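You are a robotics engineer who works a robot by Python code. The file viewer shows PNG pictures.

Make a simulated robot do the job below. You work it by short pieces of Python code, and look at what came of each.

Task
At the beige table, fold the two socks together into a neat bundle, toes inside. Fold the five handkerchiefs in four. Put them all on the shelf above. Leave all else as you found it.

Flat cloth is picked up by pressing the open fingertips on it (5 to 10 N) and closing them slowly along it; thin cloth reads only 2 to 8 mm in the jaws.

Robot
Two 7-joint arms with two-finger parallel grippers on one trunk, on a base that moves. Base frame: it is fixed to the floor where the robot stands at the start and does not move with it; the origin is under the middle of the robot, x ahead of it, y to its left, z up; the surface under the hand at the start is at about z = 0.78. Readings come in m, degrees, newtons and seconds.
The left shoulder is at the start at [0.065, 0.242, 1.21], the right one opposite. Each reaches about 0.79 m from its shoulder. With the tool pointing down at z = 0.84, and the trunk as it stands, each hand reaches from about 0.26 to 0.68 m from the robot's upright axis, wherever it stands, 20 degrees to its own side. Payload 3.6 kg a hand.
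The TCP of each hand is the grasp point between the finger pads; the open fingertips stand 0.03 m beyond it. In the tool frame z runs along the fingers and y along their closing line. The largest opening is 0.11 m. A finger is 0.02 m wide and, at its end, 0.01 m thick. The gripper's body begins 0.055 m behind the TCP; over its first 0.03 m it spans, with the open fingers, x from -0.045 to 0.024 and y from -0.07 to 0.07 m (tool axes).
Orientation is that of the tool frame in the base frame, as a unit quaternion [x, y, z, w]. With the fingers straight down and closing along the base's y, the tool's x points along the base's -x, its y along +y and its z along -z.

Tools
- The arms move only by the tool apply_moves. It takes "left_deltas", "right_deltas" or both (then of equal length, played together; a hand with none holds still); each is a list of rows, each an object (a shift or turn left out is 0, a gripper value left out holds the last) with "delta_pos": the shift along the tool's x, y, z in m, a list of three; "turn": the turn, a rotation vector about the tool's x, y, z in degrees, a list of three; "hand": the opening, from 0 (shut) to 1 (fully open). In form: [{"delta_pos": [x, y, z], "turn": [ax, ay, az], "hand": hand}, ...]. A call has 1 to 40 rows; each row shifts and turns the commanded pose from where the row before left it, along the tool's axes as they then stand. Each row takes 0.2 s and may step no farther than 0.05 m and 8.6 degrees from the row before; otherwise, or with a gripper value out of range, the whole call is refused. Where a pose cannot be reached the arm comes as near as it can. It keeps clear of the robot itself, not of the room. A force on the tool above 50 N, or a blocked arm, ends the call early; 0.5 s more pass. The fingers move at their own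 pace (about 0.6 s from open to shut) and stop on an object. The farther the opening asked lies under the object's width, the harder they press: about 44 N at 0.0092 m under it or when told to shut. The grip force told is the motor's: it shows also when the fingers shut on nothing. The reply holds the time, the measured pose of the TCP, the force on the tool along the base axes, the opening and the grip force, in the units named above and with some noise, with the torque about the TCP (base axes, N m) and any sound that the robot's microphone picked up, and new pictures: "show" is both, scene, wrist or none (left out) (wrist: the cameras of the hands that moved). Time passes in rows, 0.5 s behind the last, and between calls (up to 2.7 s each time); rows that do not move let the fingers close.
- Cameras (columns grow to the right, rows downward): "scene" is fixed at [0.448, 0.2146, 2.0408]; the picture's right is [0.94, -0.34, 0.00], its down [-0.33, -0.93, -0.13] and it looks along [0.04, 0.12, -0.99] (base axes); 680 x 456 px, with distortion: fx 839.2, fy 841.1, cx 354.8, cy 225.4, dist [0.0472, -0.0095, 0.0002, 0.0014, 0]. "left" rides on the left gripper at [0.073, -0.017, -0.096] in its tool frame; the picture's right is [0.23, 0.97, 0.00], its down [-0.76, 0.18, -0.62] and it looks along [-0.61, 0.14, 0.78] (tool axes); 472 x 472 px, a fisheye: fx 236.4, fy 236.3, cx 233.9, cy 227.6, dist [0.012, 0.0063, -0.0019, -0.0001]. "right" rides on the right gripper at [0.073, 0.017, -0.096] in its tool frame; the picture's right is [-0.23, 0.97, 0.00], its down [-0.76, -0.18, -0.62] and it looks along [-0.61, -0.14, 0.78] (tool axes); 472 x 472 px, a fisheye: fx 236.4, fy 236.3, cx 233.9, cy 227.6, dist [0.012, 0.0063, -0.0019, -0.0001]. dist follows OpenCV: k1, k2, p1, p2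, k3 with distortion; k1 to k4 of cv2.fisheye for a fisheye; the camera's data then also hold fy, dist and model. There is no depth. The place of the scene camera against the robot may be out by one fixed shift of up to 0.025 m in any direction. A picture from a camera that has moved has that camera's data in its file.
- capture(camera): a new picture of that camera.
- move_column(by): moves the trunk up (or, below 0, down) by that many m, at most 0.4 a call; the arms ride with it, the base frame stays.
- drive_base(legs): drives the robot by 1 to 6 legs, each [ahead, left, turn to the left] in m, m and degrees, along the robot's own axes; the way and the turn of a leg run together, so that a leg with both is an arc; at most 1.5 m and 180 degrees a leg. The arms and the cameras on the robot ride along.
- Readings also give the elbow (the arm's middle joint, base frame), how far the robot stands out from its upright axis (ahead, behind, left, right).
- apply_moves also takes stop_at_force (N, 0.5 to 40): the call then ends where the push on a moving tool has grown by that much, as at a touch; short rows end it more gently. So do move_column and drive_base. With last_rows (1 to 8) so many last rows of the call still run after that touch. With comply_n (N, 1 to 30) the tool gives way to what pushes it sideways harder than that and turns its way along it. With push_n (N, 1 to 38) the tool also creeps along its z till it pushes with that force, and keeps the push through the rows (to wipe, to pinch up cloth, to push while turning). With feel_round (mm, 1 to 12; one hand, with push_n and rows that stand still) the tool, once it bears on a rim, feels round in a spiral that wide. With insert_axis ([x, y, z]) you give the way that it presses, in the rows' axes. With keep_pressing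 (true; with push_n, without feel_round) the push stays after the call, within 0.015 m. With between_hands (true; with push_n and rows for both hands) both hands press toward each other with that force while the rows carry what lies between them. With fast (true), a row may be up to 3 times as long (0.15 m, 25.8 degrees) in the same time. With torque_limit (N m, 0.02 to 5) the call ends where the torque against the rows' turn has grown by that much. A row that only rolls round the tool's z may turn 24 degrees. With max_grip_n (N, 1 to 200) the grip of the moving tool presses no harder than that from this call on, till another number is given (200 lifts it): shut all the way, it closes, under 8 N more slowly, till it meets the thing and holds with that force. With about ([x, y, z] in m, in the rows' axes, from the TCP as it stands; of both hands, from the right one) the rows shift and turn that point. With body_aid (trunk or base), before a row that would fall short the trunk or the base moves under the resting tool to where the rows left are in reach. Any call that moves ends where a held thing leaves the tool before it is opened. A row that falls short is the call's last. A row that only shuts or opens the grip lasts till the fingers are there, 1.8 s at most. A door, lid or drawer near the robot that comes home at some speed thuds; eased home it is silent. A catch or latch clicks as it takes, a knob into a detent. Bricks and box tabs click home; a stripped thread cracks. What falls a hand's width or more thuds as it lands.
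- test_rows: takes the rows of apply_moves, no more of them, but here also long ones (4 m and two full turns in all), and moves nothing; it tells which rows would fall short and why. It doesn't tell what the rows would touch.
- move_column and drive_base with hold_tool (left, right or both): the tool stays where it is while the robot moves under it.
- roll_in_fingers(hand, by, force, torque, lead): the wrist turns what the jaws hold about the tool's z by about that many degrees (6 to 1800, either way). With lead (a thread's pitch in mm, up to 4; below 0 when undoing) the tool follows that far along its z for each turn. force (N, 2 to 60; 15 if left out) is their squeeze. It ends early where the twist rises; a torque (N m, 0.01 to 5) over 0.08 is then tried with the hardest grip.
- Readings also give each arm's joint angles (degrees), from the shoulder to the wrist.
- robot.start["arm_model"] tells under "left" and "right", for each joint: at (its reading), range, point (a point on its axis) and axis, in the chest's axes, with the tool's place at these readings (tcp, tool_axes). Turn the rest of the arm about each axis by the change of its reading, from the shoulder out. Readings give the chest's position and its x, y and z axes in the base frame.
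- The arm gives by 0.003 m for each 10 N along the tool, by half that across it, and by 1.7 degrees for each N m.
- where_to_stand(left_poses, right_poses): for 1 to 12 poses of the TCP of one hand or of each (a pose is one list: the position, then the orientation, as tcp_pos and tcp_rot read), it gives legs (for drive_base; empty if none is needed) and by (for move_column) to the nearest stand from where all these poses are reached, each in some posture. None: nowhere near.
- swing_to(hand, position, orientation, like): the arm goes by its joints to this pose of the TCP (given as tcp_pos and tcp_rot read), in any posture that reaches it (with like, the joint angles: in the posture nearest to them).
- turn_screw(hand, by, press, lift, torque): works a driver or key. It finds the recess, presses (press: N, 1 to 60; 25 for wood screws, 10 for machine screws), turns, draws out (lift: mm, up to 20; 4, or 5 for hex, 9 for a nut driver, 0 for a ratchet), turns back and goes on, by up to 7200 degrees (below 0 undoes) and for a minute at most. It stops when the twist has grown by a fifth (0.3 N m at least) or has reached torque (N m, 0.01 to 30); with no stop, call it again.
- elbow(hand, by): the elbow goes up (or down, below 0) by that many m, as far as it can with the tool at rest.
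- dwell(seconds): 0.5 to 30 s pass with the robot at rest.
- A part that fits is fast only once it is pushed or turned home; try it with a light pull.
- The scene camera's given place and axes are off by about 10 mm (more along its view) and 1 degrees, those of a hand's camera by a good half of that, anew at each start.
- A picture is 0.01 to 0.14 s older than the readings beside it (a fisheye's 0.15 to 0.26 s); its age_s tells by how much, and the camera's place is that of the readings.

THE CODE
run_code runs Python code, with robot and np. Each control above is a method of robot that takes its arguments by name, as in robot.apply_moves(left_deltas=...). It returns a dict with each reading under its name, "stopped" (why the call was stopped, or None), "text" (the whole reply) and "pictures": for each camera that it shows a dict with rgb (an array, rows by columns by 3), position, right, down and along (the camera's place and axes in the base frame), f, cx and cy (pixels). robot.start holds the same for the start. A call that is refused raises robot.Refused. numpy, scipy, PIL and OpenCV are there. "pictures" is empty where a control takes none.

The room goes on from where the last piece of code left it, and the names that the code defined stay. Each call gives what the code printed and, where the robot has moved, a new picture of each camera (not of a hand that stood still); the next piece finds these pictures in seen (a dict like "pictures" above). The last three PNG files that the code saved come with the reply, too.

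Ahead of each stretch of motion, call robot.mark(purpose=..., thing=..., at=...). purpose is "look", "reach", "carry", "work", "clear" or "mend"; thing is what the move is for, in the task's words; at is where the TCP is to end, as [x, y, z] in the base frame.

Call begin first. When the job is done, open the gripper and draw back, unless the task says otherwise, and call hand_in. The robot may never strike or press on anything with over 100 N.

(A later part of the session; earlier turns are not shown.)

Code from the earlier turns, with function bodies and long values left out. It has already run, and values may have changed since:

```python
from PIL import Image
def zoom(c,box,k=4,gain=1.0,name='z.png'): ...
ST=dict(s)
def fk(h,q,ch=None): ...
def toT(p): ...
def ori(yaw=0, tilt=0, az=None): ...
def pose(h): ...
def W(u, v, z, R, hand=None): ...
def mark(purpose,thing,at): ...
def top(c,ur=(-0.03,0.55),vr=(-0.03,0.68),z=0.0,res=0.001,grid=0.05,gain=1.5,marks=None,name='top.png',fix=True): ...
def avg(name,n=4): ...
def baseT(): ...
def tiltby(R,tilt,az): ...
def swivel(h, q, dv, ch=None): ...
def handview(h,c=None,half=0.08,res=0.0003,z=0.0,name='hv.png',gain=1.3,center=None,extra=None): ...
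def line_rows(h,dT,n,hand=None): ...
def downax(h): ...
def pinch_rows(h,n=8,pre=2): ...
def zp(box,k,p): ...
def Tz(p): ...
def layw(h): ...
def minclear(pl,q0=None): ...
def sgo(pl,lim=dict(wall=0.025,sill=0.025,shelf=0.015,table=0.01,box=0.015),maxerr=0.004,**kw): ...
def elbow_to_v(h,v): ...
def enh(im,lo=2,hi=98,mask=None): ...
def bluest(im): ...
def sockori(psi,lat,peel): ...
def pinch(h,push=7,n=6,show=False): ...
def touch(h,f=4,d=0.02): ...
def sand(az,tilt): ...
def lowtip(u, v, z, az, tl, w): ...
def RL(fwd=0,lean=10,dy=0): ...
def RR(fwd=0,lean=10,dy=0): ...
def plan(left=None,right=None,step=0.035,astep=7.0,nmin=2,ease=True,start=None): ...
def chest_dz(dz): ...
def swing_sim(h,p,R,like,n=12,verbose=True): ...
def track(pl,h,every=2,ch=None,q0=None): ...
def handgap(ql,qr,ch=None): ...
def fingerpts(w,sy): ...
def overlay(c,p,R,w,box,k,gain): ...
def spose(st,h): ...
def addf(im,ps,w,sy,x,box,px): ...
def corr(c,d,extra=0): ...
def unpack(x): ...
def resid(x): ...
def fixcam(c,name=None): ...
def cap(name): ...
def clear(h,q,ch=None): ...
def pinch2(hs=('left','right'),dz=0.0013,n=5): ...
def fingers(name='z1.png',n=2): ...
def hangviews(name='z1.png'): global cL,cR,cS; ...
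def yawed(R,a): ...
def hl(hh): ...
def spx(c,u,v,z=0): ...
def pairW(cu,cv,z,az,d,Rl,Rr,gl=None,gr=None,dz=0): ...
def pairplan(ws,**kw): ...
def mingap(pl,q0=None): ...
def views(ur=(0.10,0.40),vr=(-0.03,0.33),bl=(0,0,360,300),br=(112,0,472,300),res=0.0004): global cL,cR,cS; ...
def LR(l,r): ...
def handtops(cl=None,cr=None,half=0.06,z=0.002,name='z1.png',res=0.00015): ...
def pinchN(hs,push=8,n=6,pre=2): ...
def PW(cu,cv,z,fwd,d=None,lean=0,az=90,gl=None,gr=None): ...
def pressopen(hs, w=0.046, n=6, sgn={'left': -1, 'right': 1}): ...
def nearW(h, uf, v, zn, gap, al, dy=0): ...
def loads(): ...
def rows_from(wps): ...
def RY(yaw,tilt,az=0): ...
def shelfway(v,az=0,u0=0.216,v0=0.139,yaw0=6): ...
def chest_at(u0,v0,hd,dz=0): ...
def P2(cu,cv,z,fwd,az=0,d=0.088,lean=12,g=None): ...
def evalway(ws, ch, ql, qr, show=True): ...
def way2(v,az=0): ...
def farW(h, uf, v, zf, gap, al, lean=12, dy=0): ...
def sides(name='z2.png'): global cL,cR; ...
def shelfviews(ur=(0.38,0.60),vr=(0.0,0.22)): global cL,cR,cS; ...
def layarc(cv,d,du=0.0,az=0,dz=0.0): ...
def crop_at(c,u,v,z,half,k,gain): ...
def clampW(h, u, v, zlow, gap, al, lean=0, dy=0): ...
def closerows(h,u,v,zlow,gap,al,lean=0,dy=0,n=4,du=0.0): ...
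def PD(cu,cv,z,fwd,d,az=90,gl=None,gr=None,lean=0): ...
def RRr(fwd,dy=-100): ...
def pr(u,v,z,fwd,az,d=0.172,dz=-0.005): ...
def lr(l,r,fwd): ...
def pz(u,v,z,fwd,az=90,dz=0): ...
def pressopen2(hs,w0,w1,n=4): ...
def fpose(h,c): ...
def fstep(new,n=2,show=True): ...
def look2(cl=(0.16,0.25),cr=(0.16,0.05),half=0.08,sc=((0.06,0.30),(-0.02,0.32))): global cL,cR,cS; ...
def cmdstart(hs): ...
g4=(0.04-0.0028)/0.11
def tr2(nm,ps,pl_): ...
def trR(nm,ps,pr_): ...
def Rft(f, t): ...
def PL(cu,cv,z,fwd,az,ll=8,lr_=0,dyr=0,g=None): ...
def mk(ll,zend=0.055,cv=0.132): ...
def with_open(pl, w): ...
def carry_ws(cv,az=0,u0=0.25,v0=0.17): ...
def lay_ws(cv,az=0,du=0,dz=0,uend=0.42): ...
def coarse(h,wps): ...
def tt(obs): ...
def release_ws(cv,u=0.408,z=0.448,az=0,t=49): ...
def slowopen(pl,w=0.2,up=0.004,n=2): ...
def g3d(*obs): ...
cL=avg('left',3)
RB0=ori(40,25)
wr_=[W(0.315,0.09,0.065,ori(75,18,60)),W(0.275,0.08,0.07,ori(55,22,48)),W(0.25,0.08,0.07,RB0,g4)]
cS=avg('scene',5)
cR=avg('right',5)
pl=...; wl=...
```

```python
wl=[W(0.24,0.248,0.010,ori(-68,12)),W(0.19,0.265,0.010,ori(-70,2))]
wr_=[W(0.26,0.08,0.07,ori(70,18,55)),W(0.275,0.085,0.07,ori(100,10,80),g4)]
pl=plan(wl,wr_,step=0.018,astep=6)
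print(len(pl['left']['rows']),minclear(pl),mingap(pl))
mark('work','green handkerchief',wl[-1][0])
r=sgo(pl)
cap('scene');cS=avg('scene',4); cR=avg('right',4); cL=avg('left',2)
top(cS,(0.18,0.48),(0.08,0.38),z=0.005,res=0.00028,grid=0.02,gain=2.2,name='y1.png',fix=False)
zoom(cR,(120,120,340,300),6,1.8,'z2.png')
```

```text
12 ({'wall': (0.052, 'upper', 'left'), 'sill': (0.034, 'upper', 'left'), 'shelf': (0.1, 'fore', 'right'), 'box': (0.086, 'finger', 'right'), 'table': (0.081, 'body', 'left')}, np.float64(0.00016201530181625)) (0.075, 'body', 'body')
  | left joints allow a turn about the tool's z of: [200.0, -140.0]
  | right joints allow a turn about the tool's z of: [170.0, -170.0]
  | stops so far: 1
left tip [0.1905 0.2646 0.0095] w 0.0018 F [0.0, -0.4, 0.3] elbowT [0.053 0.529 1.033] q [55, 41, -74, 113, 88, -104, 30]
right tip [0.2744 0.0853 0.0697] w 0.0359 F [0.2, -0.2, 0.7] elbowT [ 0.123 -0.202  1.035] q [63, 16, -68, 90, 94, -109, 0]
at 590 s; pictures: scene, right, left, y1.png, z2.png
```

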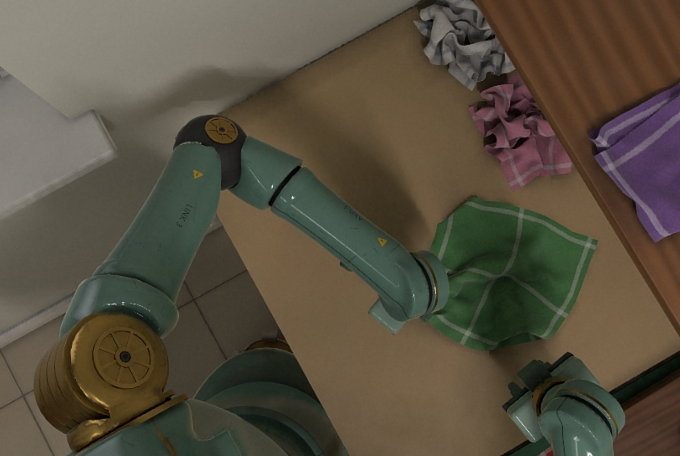

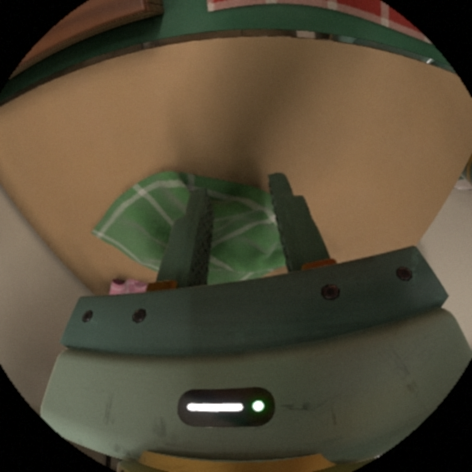

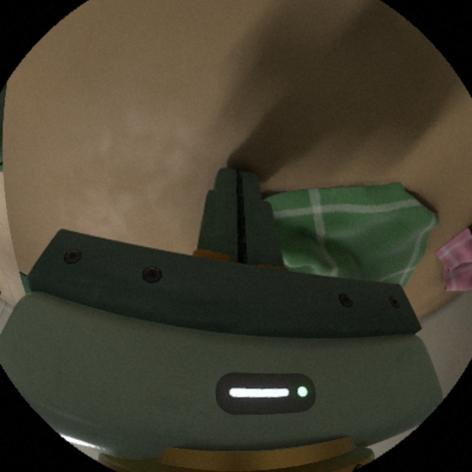

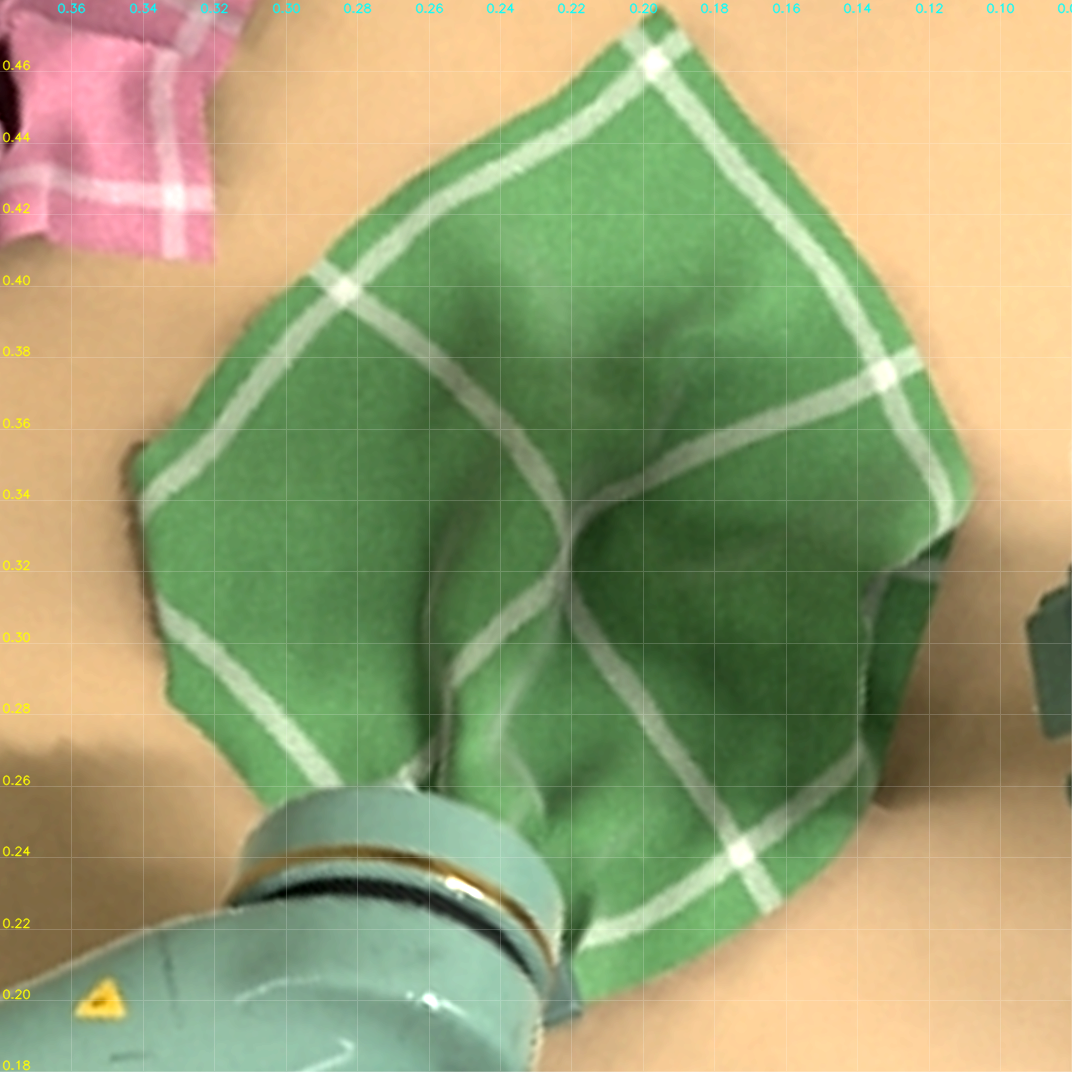

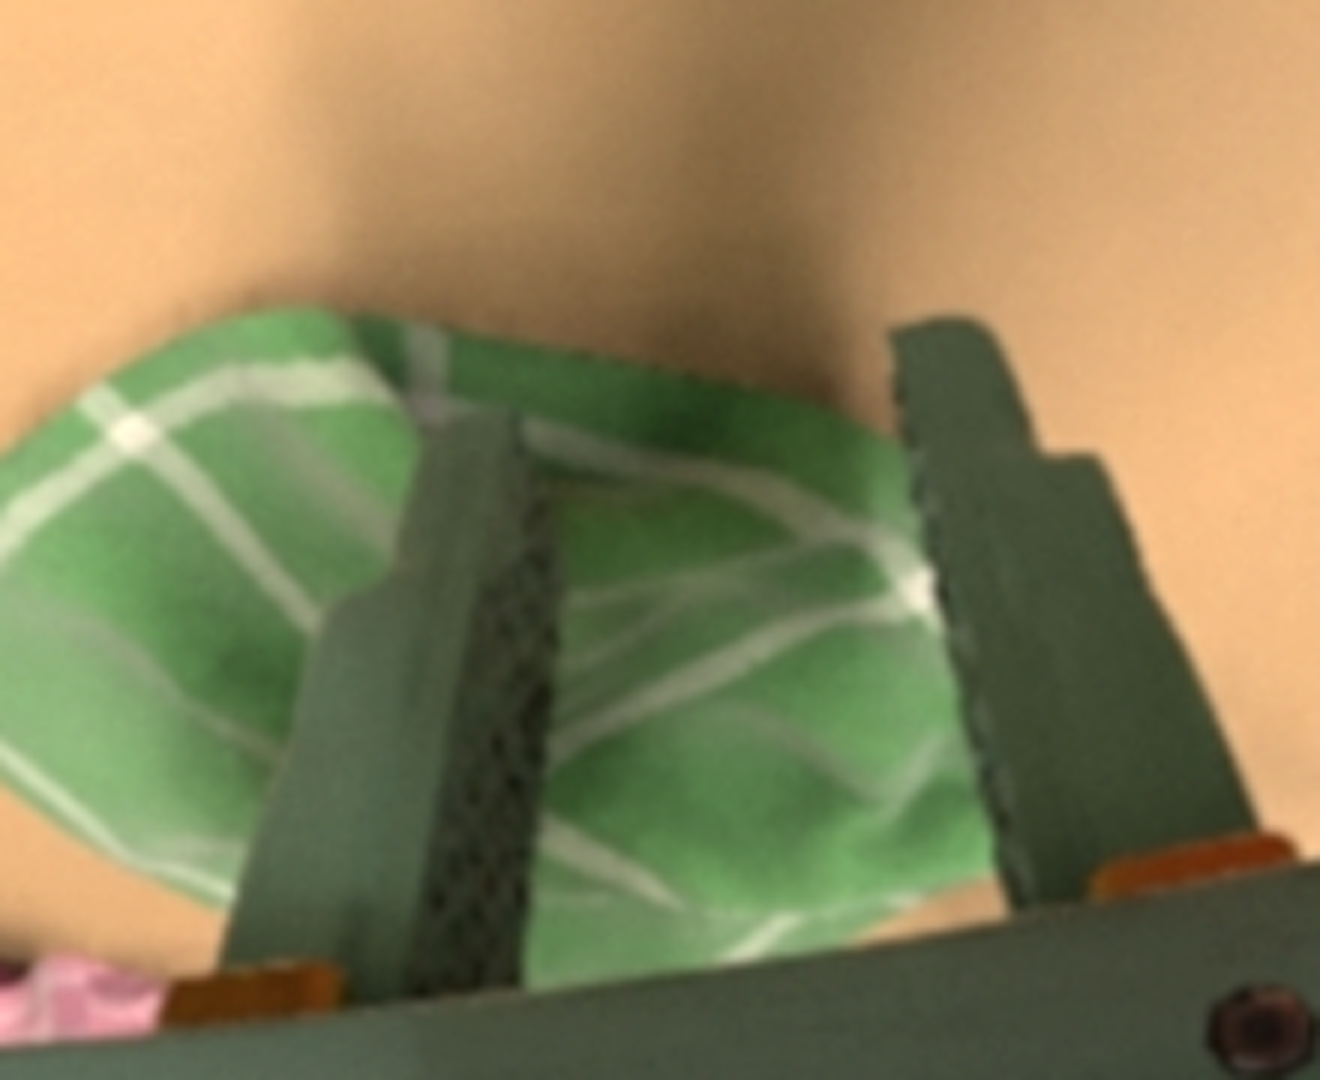

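```python
cS=avg('scene',6); cR=avg('right',6)
a=top(cS,(0.23,0.39),(0.08,0.20),z=0.0,res=0.00016,grid=0.01,gain=2.8,name=None,fix=False)
b=top(cR,(0.23,0.39),(0.08,0.20),z=0.0,res=0.00016,grid=0.01,gain=2.2,name=None,fix=False)
Image.fromarray(np.hstack([a,b])).save('y1.png'); print(Tz(cR['position']))
```

```text
[ 0.27021413 -0.00980352  0.18124225]
at 590 s; pictures: y1.png
```

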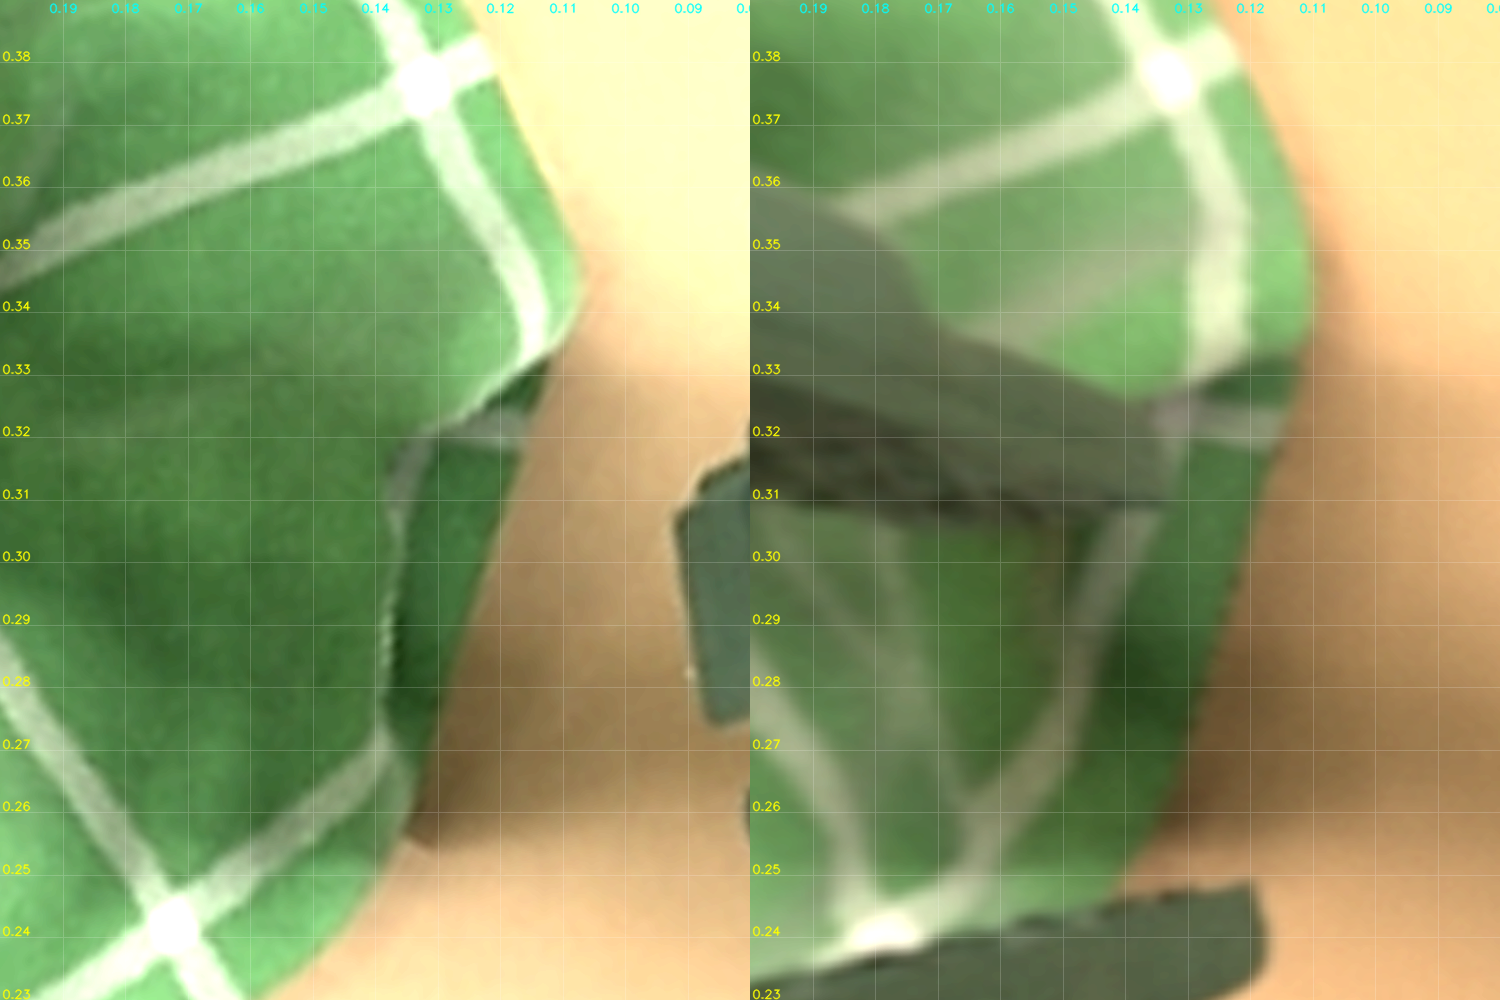

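```python
wr_=[W(0.30,0.108,0.03,ori(112,5,95),0.0),W(0.308,0.120,0.0022,ori(115,1,100),0.0)]
pl=plan(None,wr_,step=0.02,astep=6)
print(len(pl['right']['rows']),minclear(pl),mingap(pl))
mark('reach','green handkerchief',wr_[-1][0])
r=sgo(pl)
wr_=[W(0.300,0.095,0.0022,ori(100,1,100)),W(0.284,0.072,0.0022,ori(85,1,85))]
pl=plan(None,wr_,step=0.012,astep=6)
mark('work','green handkerchief',wr_[-1][0])
r=sgo(pl,push_n=4)
cap('scene');cS=avg('scene',4); cR=avg('right',4)
a=top(cS,(0.18,0.48),(0.02,0.38),z=0.002,res=0.0004,grid=0.02,gain=2.2,name=None,fix=False)
b=top(cR,(0.22,0.37),(0.02,0.17),z=0.002,res=0.0002,grid=0.01,gain=2.0,name=None,fix=False)
Image.fromarray(np.hstack([a[:749],b[:749]])).save('y1.png')
```

```text
6 ({'wall': (0.462, 'body', 'right'), 'sill': (0.524, 'body', 'right'), 'shelf': (0.1, 'fore', 'right'), 'box': (0.08, 'cam', 'right'), 'table': (0.084, 'body', 'right')}, np.float64(1.4887972730159147e-05)) (0.086, 'body', 'body')
  | right joints allow a turn about the tool's z of: [200.0, -140.0]
  | stops so far: 1
left tip [0.1907 0.2646 0.0095] w 0.0018 F [0.1, -0.4, 0.1] elbowT [0.053 0.529 1.033] q [54, 41, -74, 113, 88, -104, 30]
right tip [0.3086 0.1198 0.0025] w 0.0 F [0.0, -0.2, 0.9] elbowT [ 0.128 -0.108  1.034] q [64, -1, -71, 60, 86, -104, -27]
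  | right joints allow a turn about the tool's z of: [160.0, -180.0]
  | stops so far: 1
left tip [0.1906 0.2641 0.0095] w 0.0018 F [0.7, -1.5, -0.2] elbowT [0.053 0.528 1.033] q [54, 41, -74, 112, 88, -104, 30]
right tip [0.284  0.0735 0.0004] w 0.0 F [-0.7, 1.5, 3.9] elbowT [ 0.117 -0.168  1.017] q [60, 10, -71, 76, 86, -108, 10]
at 594 s; pictures: scene, right, y1.png
```

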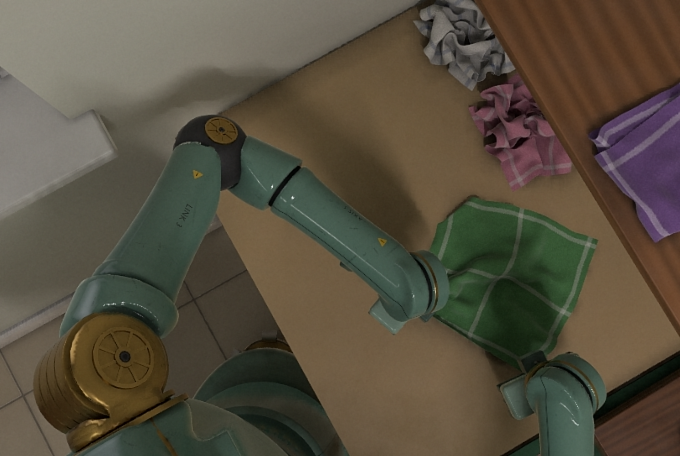

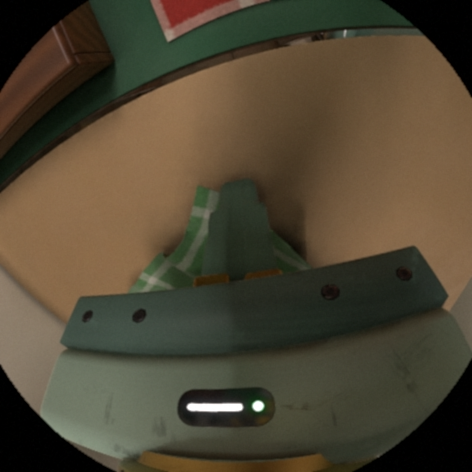

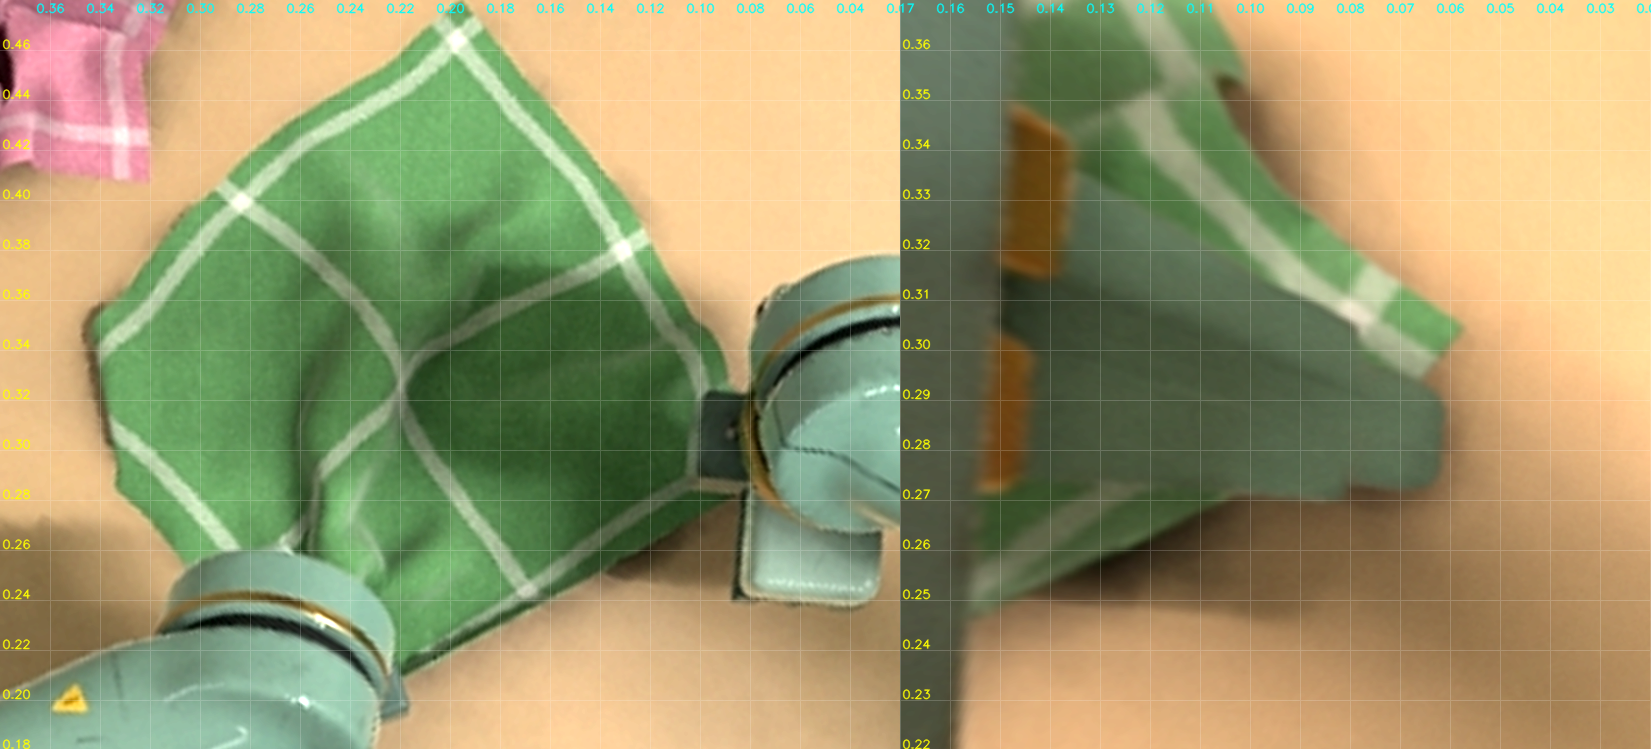

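```python
gB=0.034/0.11
wr_=[W(0.285,0.075,0.008,ori(86,1,86),0.05),W(0.301,0.080,0.014,ori(91,1,91),gB)]
pl=plan(None,wr_,step=0.008,astep=6)
mark('reach','green handkerchief',wr_[-1][0])
r=sgo(pl)
cap('scene');cS=avg('scene',4); cR=avg('right',4)
a=top(cS,(0.18,0.48),(0.02,0.38),z=0.002,res=0.0004,grid=0.02,gain=2.2,name=None,fix=False)
b=top(cR,(0.22,0.37),(0.02,0.17),z=0.002,res=0.0002,grid=0.01,gain=2.0,name=None,fix=False)
Image.fromarray(np.hstack([a[:749],b[:749]])).save('y1.png')
```

```text
| right joints allow a turn about the tool's z of: [170.0, -170.0]
  | stops so far: 1
left tip [0.1906 0.2646 0.0095] w 0.0018 F [-0.2, -0.3, 0.0] elbowT [0.053 0.529 1.033] q [54, 41, -74, 113, 88, -104, 30]
right tip [0.3006 0.0788 0.0116] w 0.0342 F [-0.3, 0.1, 0.6] elbowT [ 0.126 -0.153  1.028] q [63, 7, -70, 71, 89, -110, 2]
at 596 s; pictures: scene, right, y1.png
```

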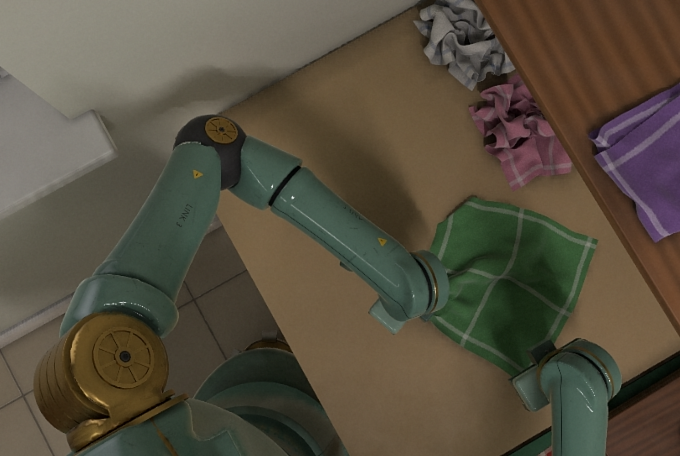

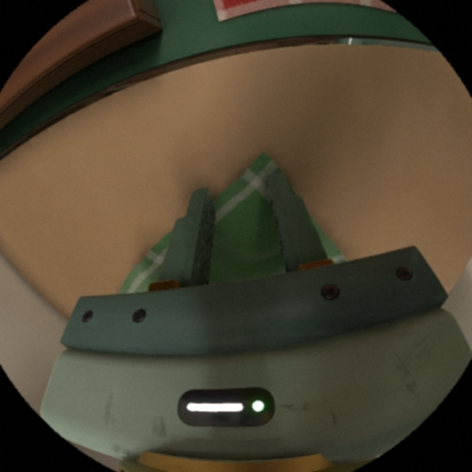

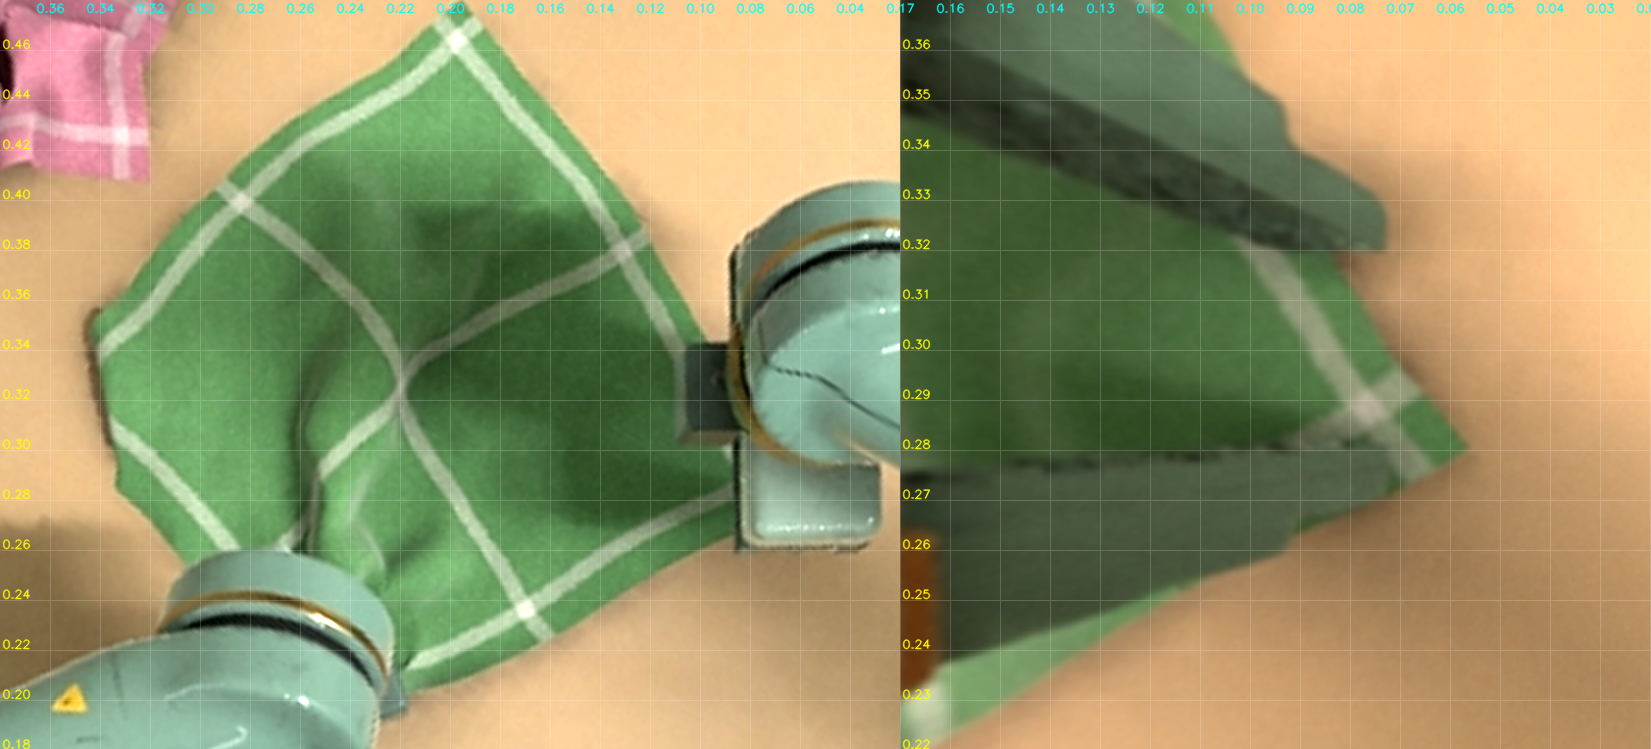

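```python
RBp=ori(76,0)
wr_=[W(0.289,0.079,0.009,ori(80,0),gB),W(0.286,0.079,0.0022,RBp,gB)]
pl=plan(None,wr_,step=0.008,astep=6)
mark('reach','green handkerchief',wr_[-1][0])
r=sgo(pl,quiet=True)
r=pinchN(['right'])
cap('scene');cS=avg('scene',3); sides()
top(cS,(0.14,0.48),(0.02,0.38),z=0.002,res=0.0004,grid=0.02,gain=2.2,name='y1.png',fix=False)
```

```text
right pinch: w 0.0018 grip 43.7 tip [0.2862 0.08   0.0006] F [-0.4, -0.5, 8.6] None
took 7.8
at 605 s; pictures: scene, right, z2.png, y1.png
```

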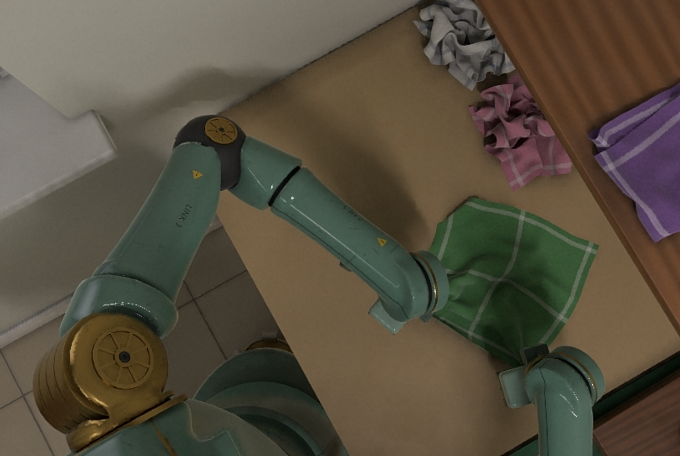

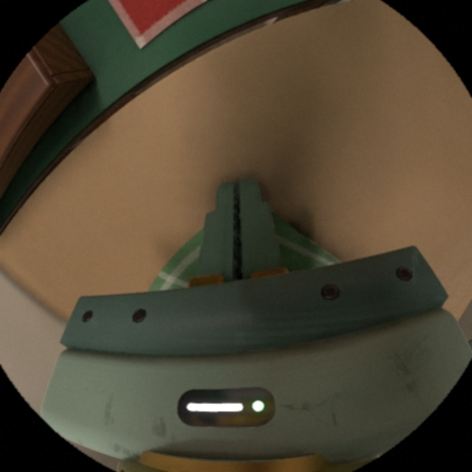

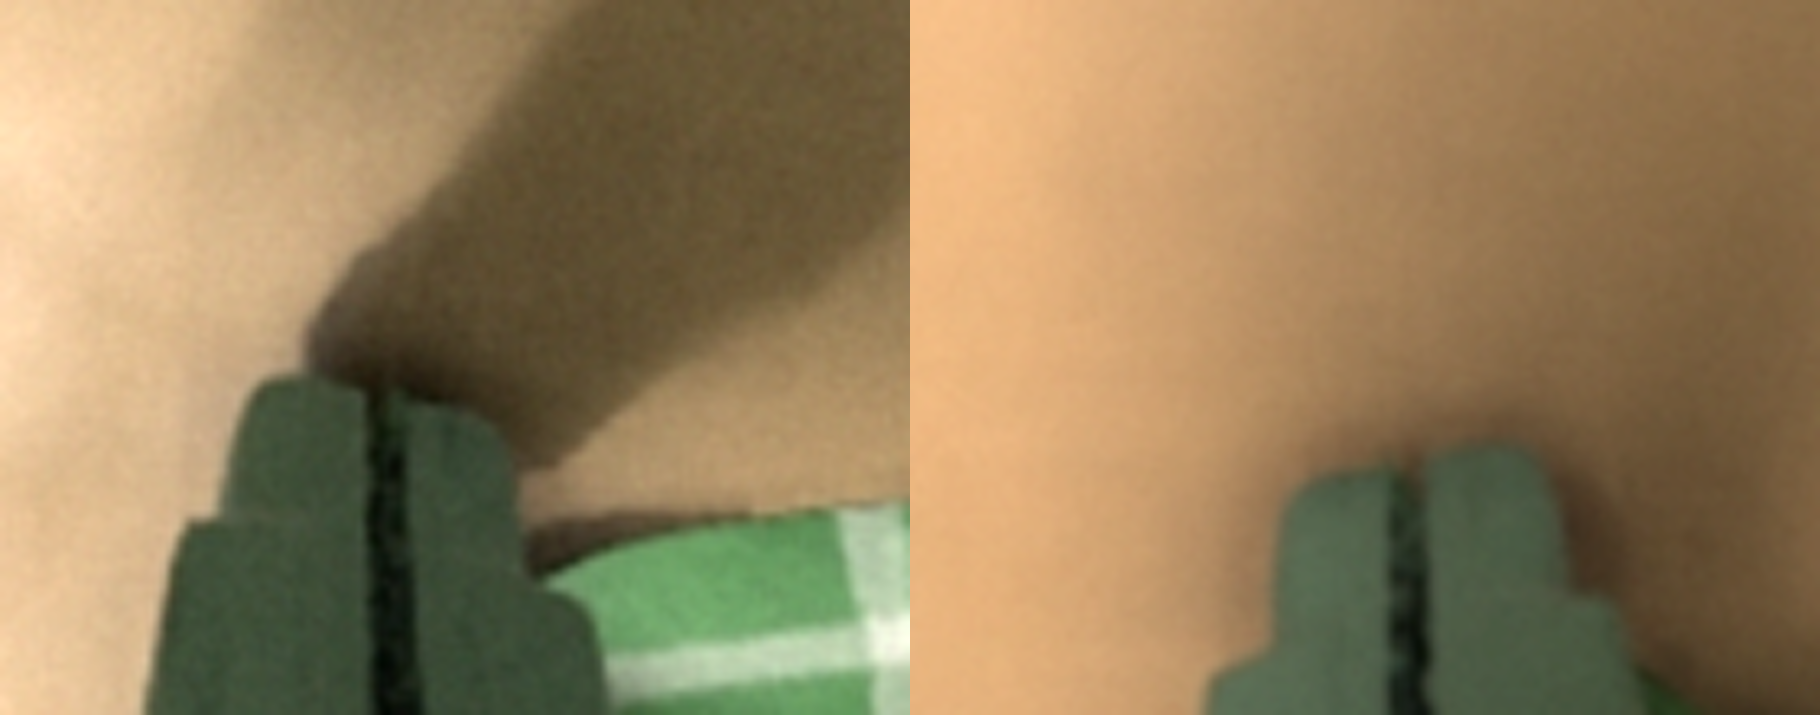

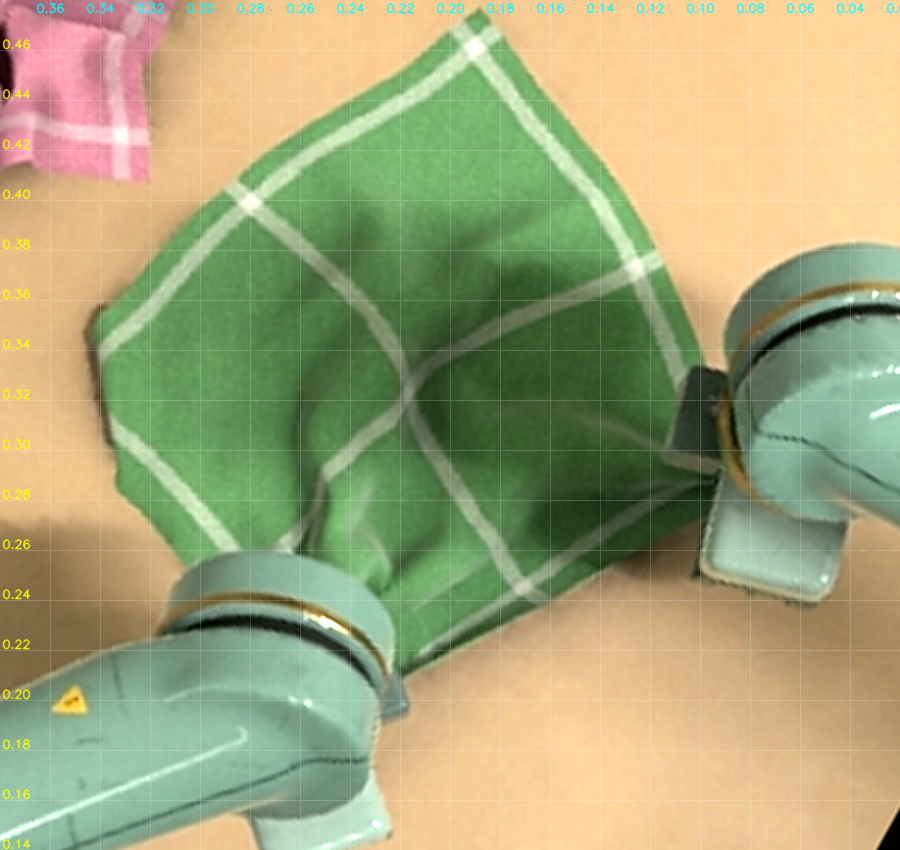

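```python
def PY(cu,cv,z,fwd,d,yaw=80,az=90,g=None):
    return pairW(cu,cv,z,az,d,tiltby(ori(-yaw+az-90,0),fwd,az-90),tiltby(ori(yaw+az-90,0),fwd,az-90),g,g)
DG=0.204
def pp(ws,**k): return plan([w[0] for w in ws],[w[1] for w in ws],**k)
up=[PY(0.232,0.168,0.035,0,DG,70,112),PY(0.19,0.15,0.12,-8,DG,76,98),PY(0.11,0.14,0.228,-22,DG)]
over=[PY(0.04,0.14,0.222,-35,DG),PY(-0.027,0.14,0.20,-46,DG),PY(-0.035,0.14,0.165,-46,DG),PY(-0.035,0.14,0.12,-42,DG),PY(0.01,0.14,0.112,-34,DG),PY(0.10,0.14,0.095,-20,DG),PY(0.22,0.14,0.075,-5,DG),PY(0.305,0.14,0.058,3,DG)]
pl=pp(up+over,step=0.035,astep=7)
print(len(pl['left']['rows']),minclear(pl)); track(pl,'left',3)
q2=swivel('left',ST['left_joint angles'],-0.03); print(toT(fk('left',q2)[2][3]).round(3)); print(minclear(pl,{'left':q2})); track(pl,'left',3,q0=q2)
```

```text
29 ({'wall': (0.051, 'upper', 'left'), 'sill': (0.035, 'upper', 'left'), 'shelf': (0.092, 'fore', 'right'), 'box': (0.049, 'finger', 'right'), 'table': (0.082, 'body', 'right')}, np.float64(0.00013414436967144758))
0 [  55.   41.  -74.  112.   88. -104.   30.] [0.053 0.528 1.033] 0.035 0.052 0.0
3 [  57.   40.  -75.  113.   91. -108.   53.] [0.062 0.524 1.039] 0.045 0.056 0.0
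6 [  66.   40.  -75.  116.  109. -117.   52.] [0.084 0.523 1.071] 0.072 0.057 0.0
9 [  81.   40.  -76.  119.  136. -125.   48.] [0.112 0.521 1.131] 0.112 0.059 0.0
12 [  89.   40.  -79.  122.  157. -126.   50.] [0.12  0.52  1.168] 0.135 0.06 0.0
15 [  79.   41.  -82.  131.  161. -117.   52.] [0.104 0.528 1.125] 0.103 0.052 0.0
18 [  64.   42.  -85.  131.  140. -115.   48.] [0.075 0.529 1.063] 0.059 0.051 0.0
21 [  67.   40.  -81.  124.  131. -120.   44.] [0.087 0.523 1.075] 0.076 0.057 0.0
24 [  66.   37.  -76.  113.  118. -121.   35.] [0.095 0.508 1.068] 0.084 0.072 0.0
27 [  64.   31.  -69.   98.  102. -118.   20.] [0.102 0.48  1.051] 0.097 0.1 0.0
[0.007 0.496 0.968]
({'wall': (0.053, 'upper', 'left'), 'sill': (0.025, 'upper', 'left'), 'shelf': (0.092, 'fore', 'right'), 'box': (0.049, 'finger', 'right'), 'table': (0.082, 'body', 'right')}, np.float64(0.0004190269482869792))
0 [  36.   33.  -50.  112.   88. -125.   29.] [0.008 0.496 0.968] 0.025 0.084 0.0
3 [  38.   33.  -51.  113.   92. -129.   53.] [0.019 0.493 0.974] 0.033 0.087 0.0
6 [  50.   34.  -56.  116.  113. -139.   59.] [0.057 0.5   1.011] 0.054 0.08 0.0
9 [  70.   37.  -63.  119.  143. -143.   60.] [0.104 0.508 1.087] 0.094 0.072 0.0
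12 [  80.   37.  -68.  122.  163. -139.   62.] [0.118 0.511 1.129] 0.118 0.069 0.0
15 [  75.   41.  -77.  131.  163. -122.   57.] [0.1   0.526 1.107] 0.093 0.054 0.0
18 [  59.   41.  -79.  131.  142. -122.   53.] [0.064 0.527 1.045] 0.046 0.053 0.0
21 [  62.   39.  -75.  124.  133. -127.   48.] [0.078 0.519 1.056] 0.064 0.061 0.0
24 [  61.   35.  -68.  113.  120. -130.   39.] [0.085 0.502 1.046] 0.076 0.078 0.0
27 [  57.   28.  -60.   98.  102. -127.   22.] [0.091 0.468 1.025] 0.094 0.112 0.0
at 605 s; pictures: none, as the robot has not moved
```

```python
st={h:pose(h) for h in ('left','right')}
st['right']=(st['right'][0]-np.array([0,0,0.0025]),st['right'][1])
pl=pp(up+over[:2],step=0.035,astep=7,start=st)
mark('work','green handkerchief',over[1][1][0])
r=sgo(pl,lim=dict(wall=0.025,sill=0.025,shelf=0.015,table=0.01,box=0.015))
cL=avg('left',3); cR=avg('right',3); cap('scene'); cS=avg('scene',2)
Image.fromarray(np.hstack([zoom(cL,(60,60,420,300),2.5,2.0,None),zoom(cR,(50,60,410,300),2.5,1.7,None)])).save('z2.png')
```

```text
| left joints allow a turn about the tool's z of: [230.0, -170.0]
  | right joints allow a turn about the tool's z of: [20.0, 0.0]
  | stops so far: 1
left tip [-0.0279  0.2411  0.1995] w 0.0018 F [0.6, 0.1, -0.9] elbowT [0.101 0.528 1.116] q [78, 42, -84, 133, 158, -114, 52]
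right tip [-0.027   0.037   0.2002] w 0.0018 F [0.2, 0.2, 0.4] elbowT [ 0.141 -0.248  1.1  ] q [77, 26, -84, 125, 155, -111, 57]
at 609 s; pictures: scene, right, left, z2.png
```

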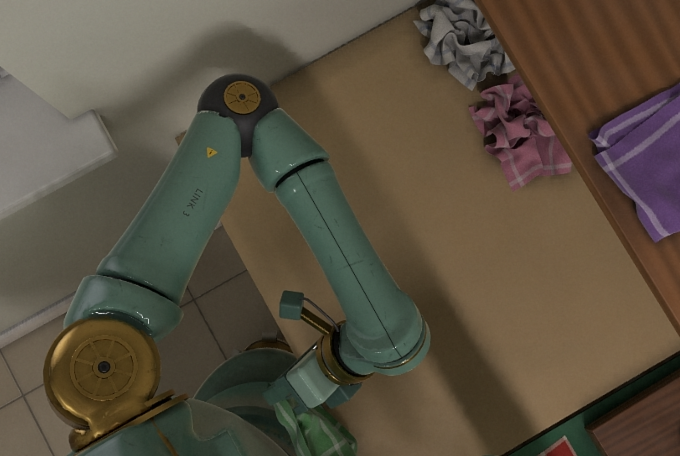

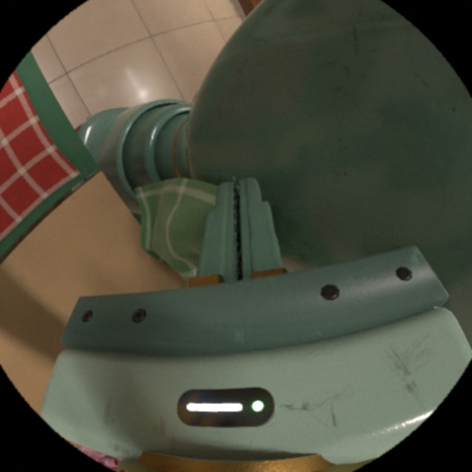

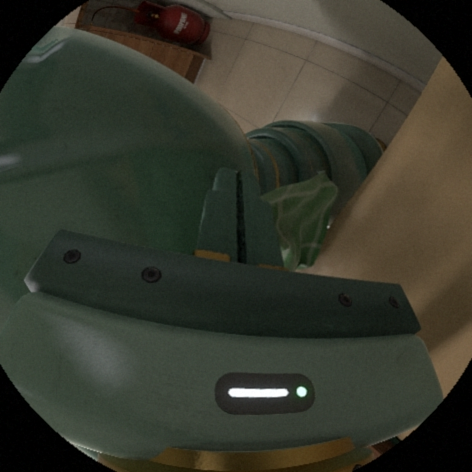

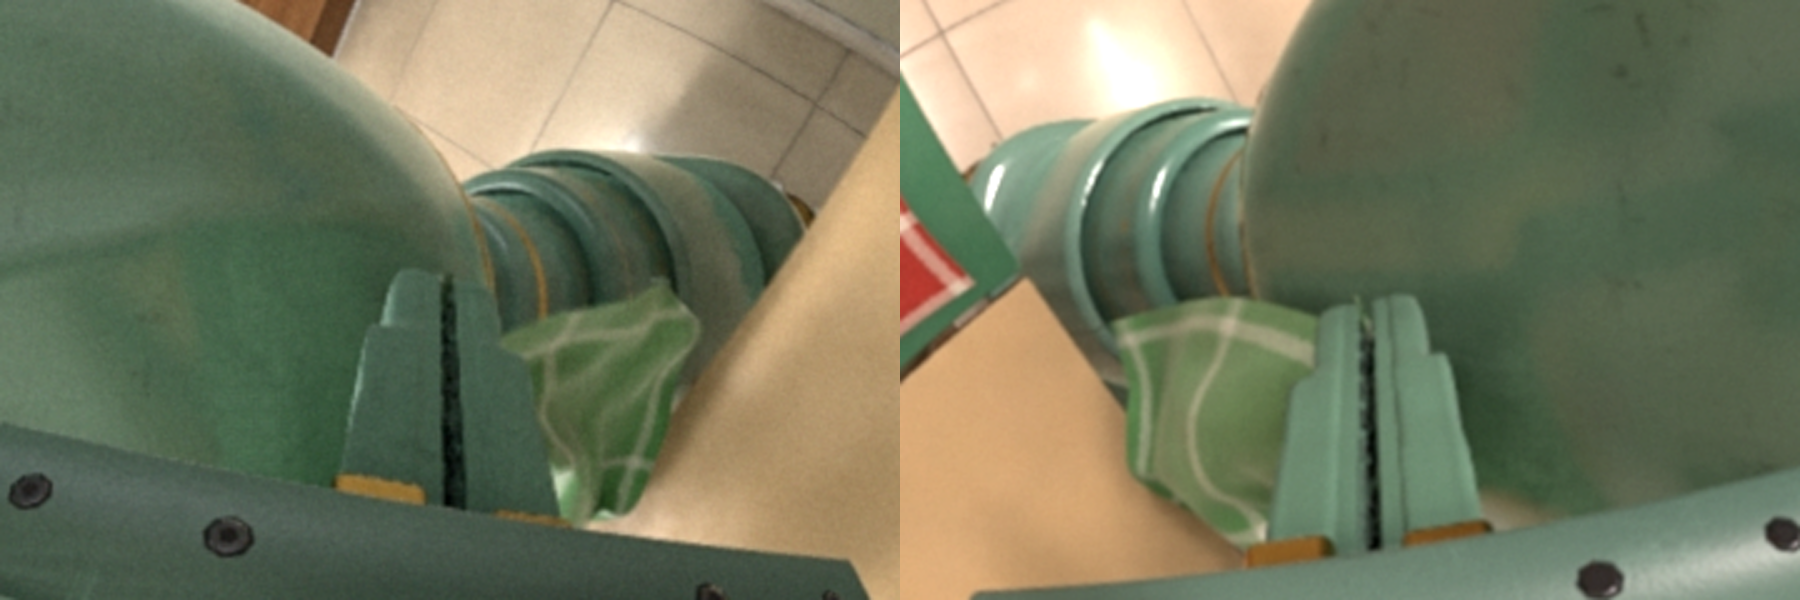

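```python
cL=avg('left',6); cR=avg('right',6)
Image.fromarray(np.hstack([zoom(cL,(240,155,360,285),7,2.4,None),zoom(cR,(115,160,235,290),7,2.0,None)])).save('z2.png')
zoom(cS,(250,376,380,456),8,2.2,'y1.png')
```

```text
at 611 s; pictures: z2.png, y1.png
```

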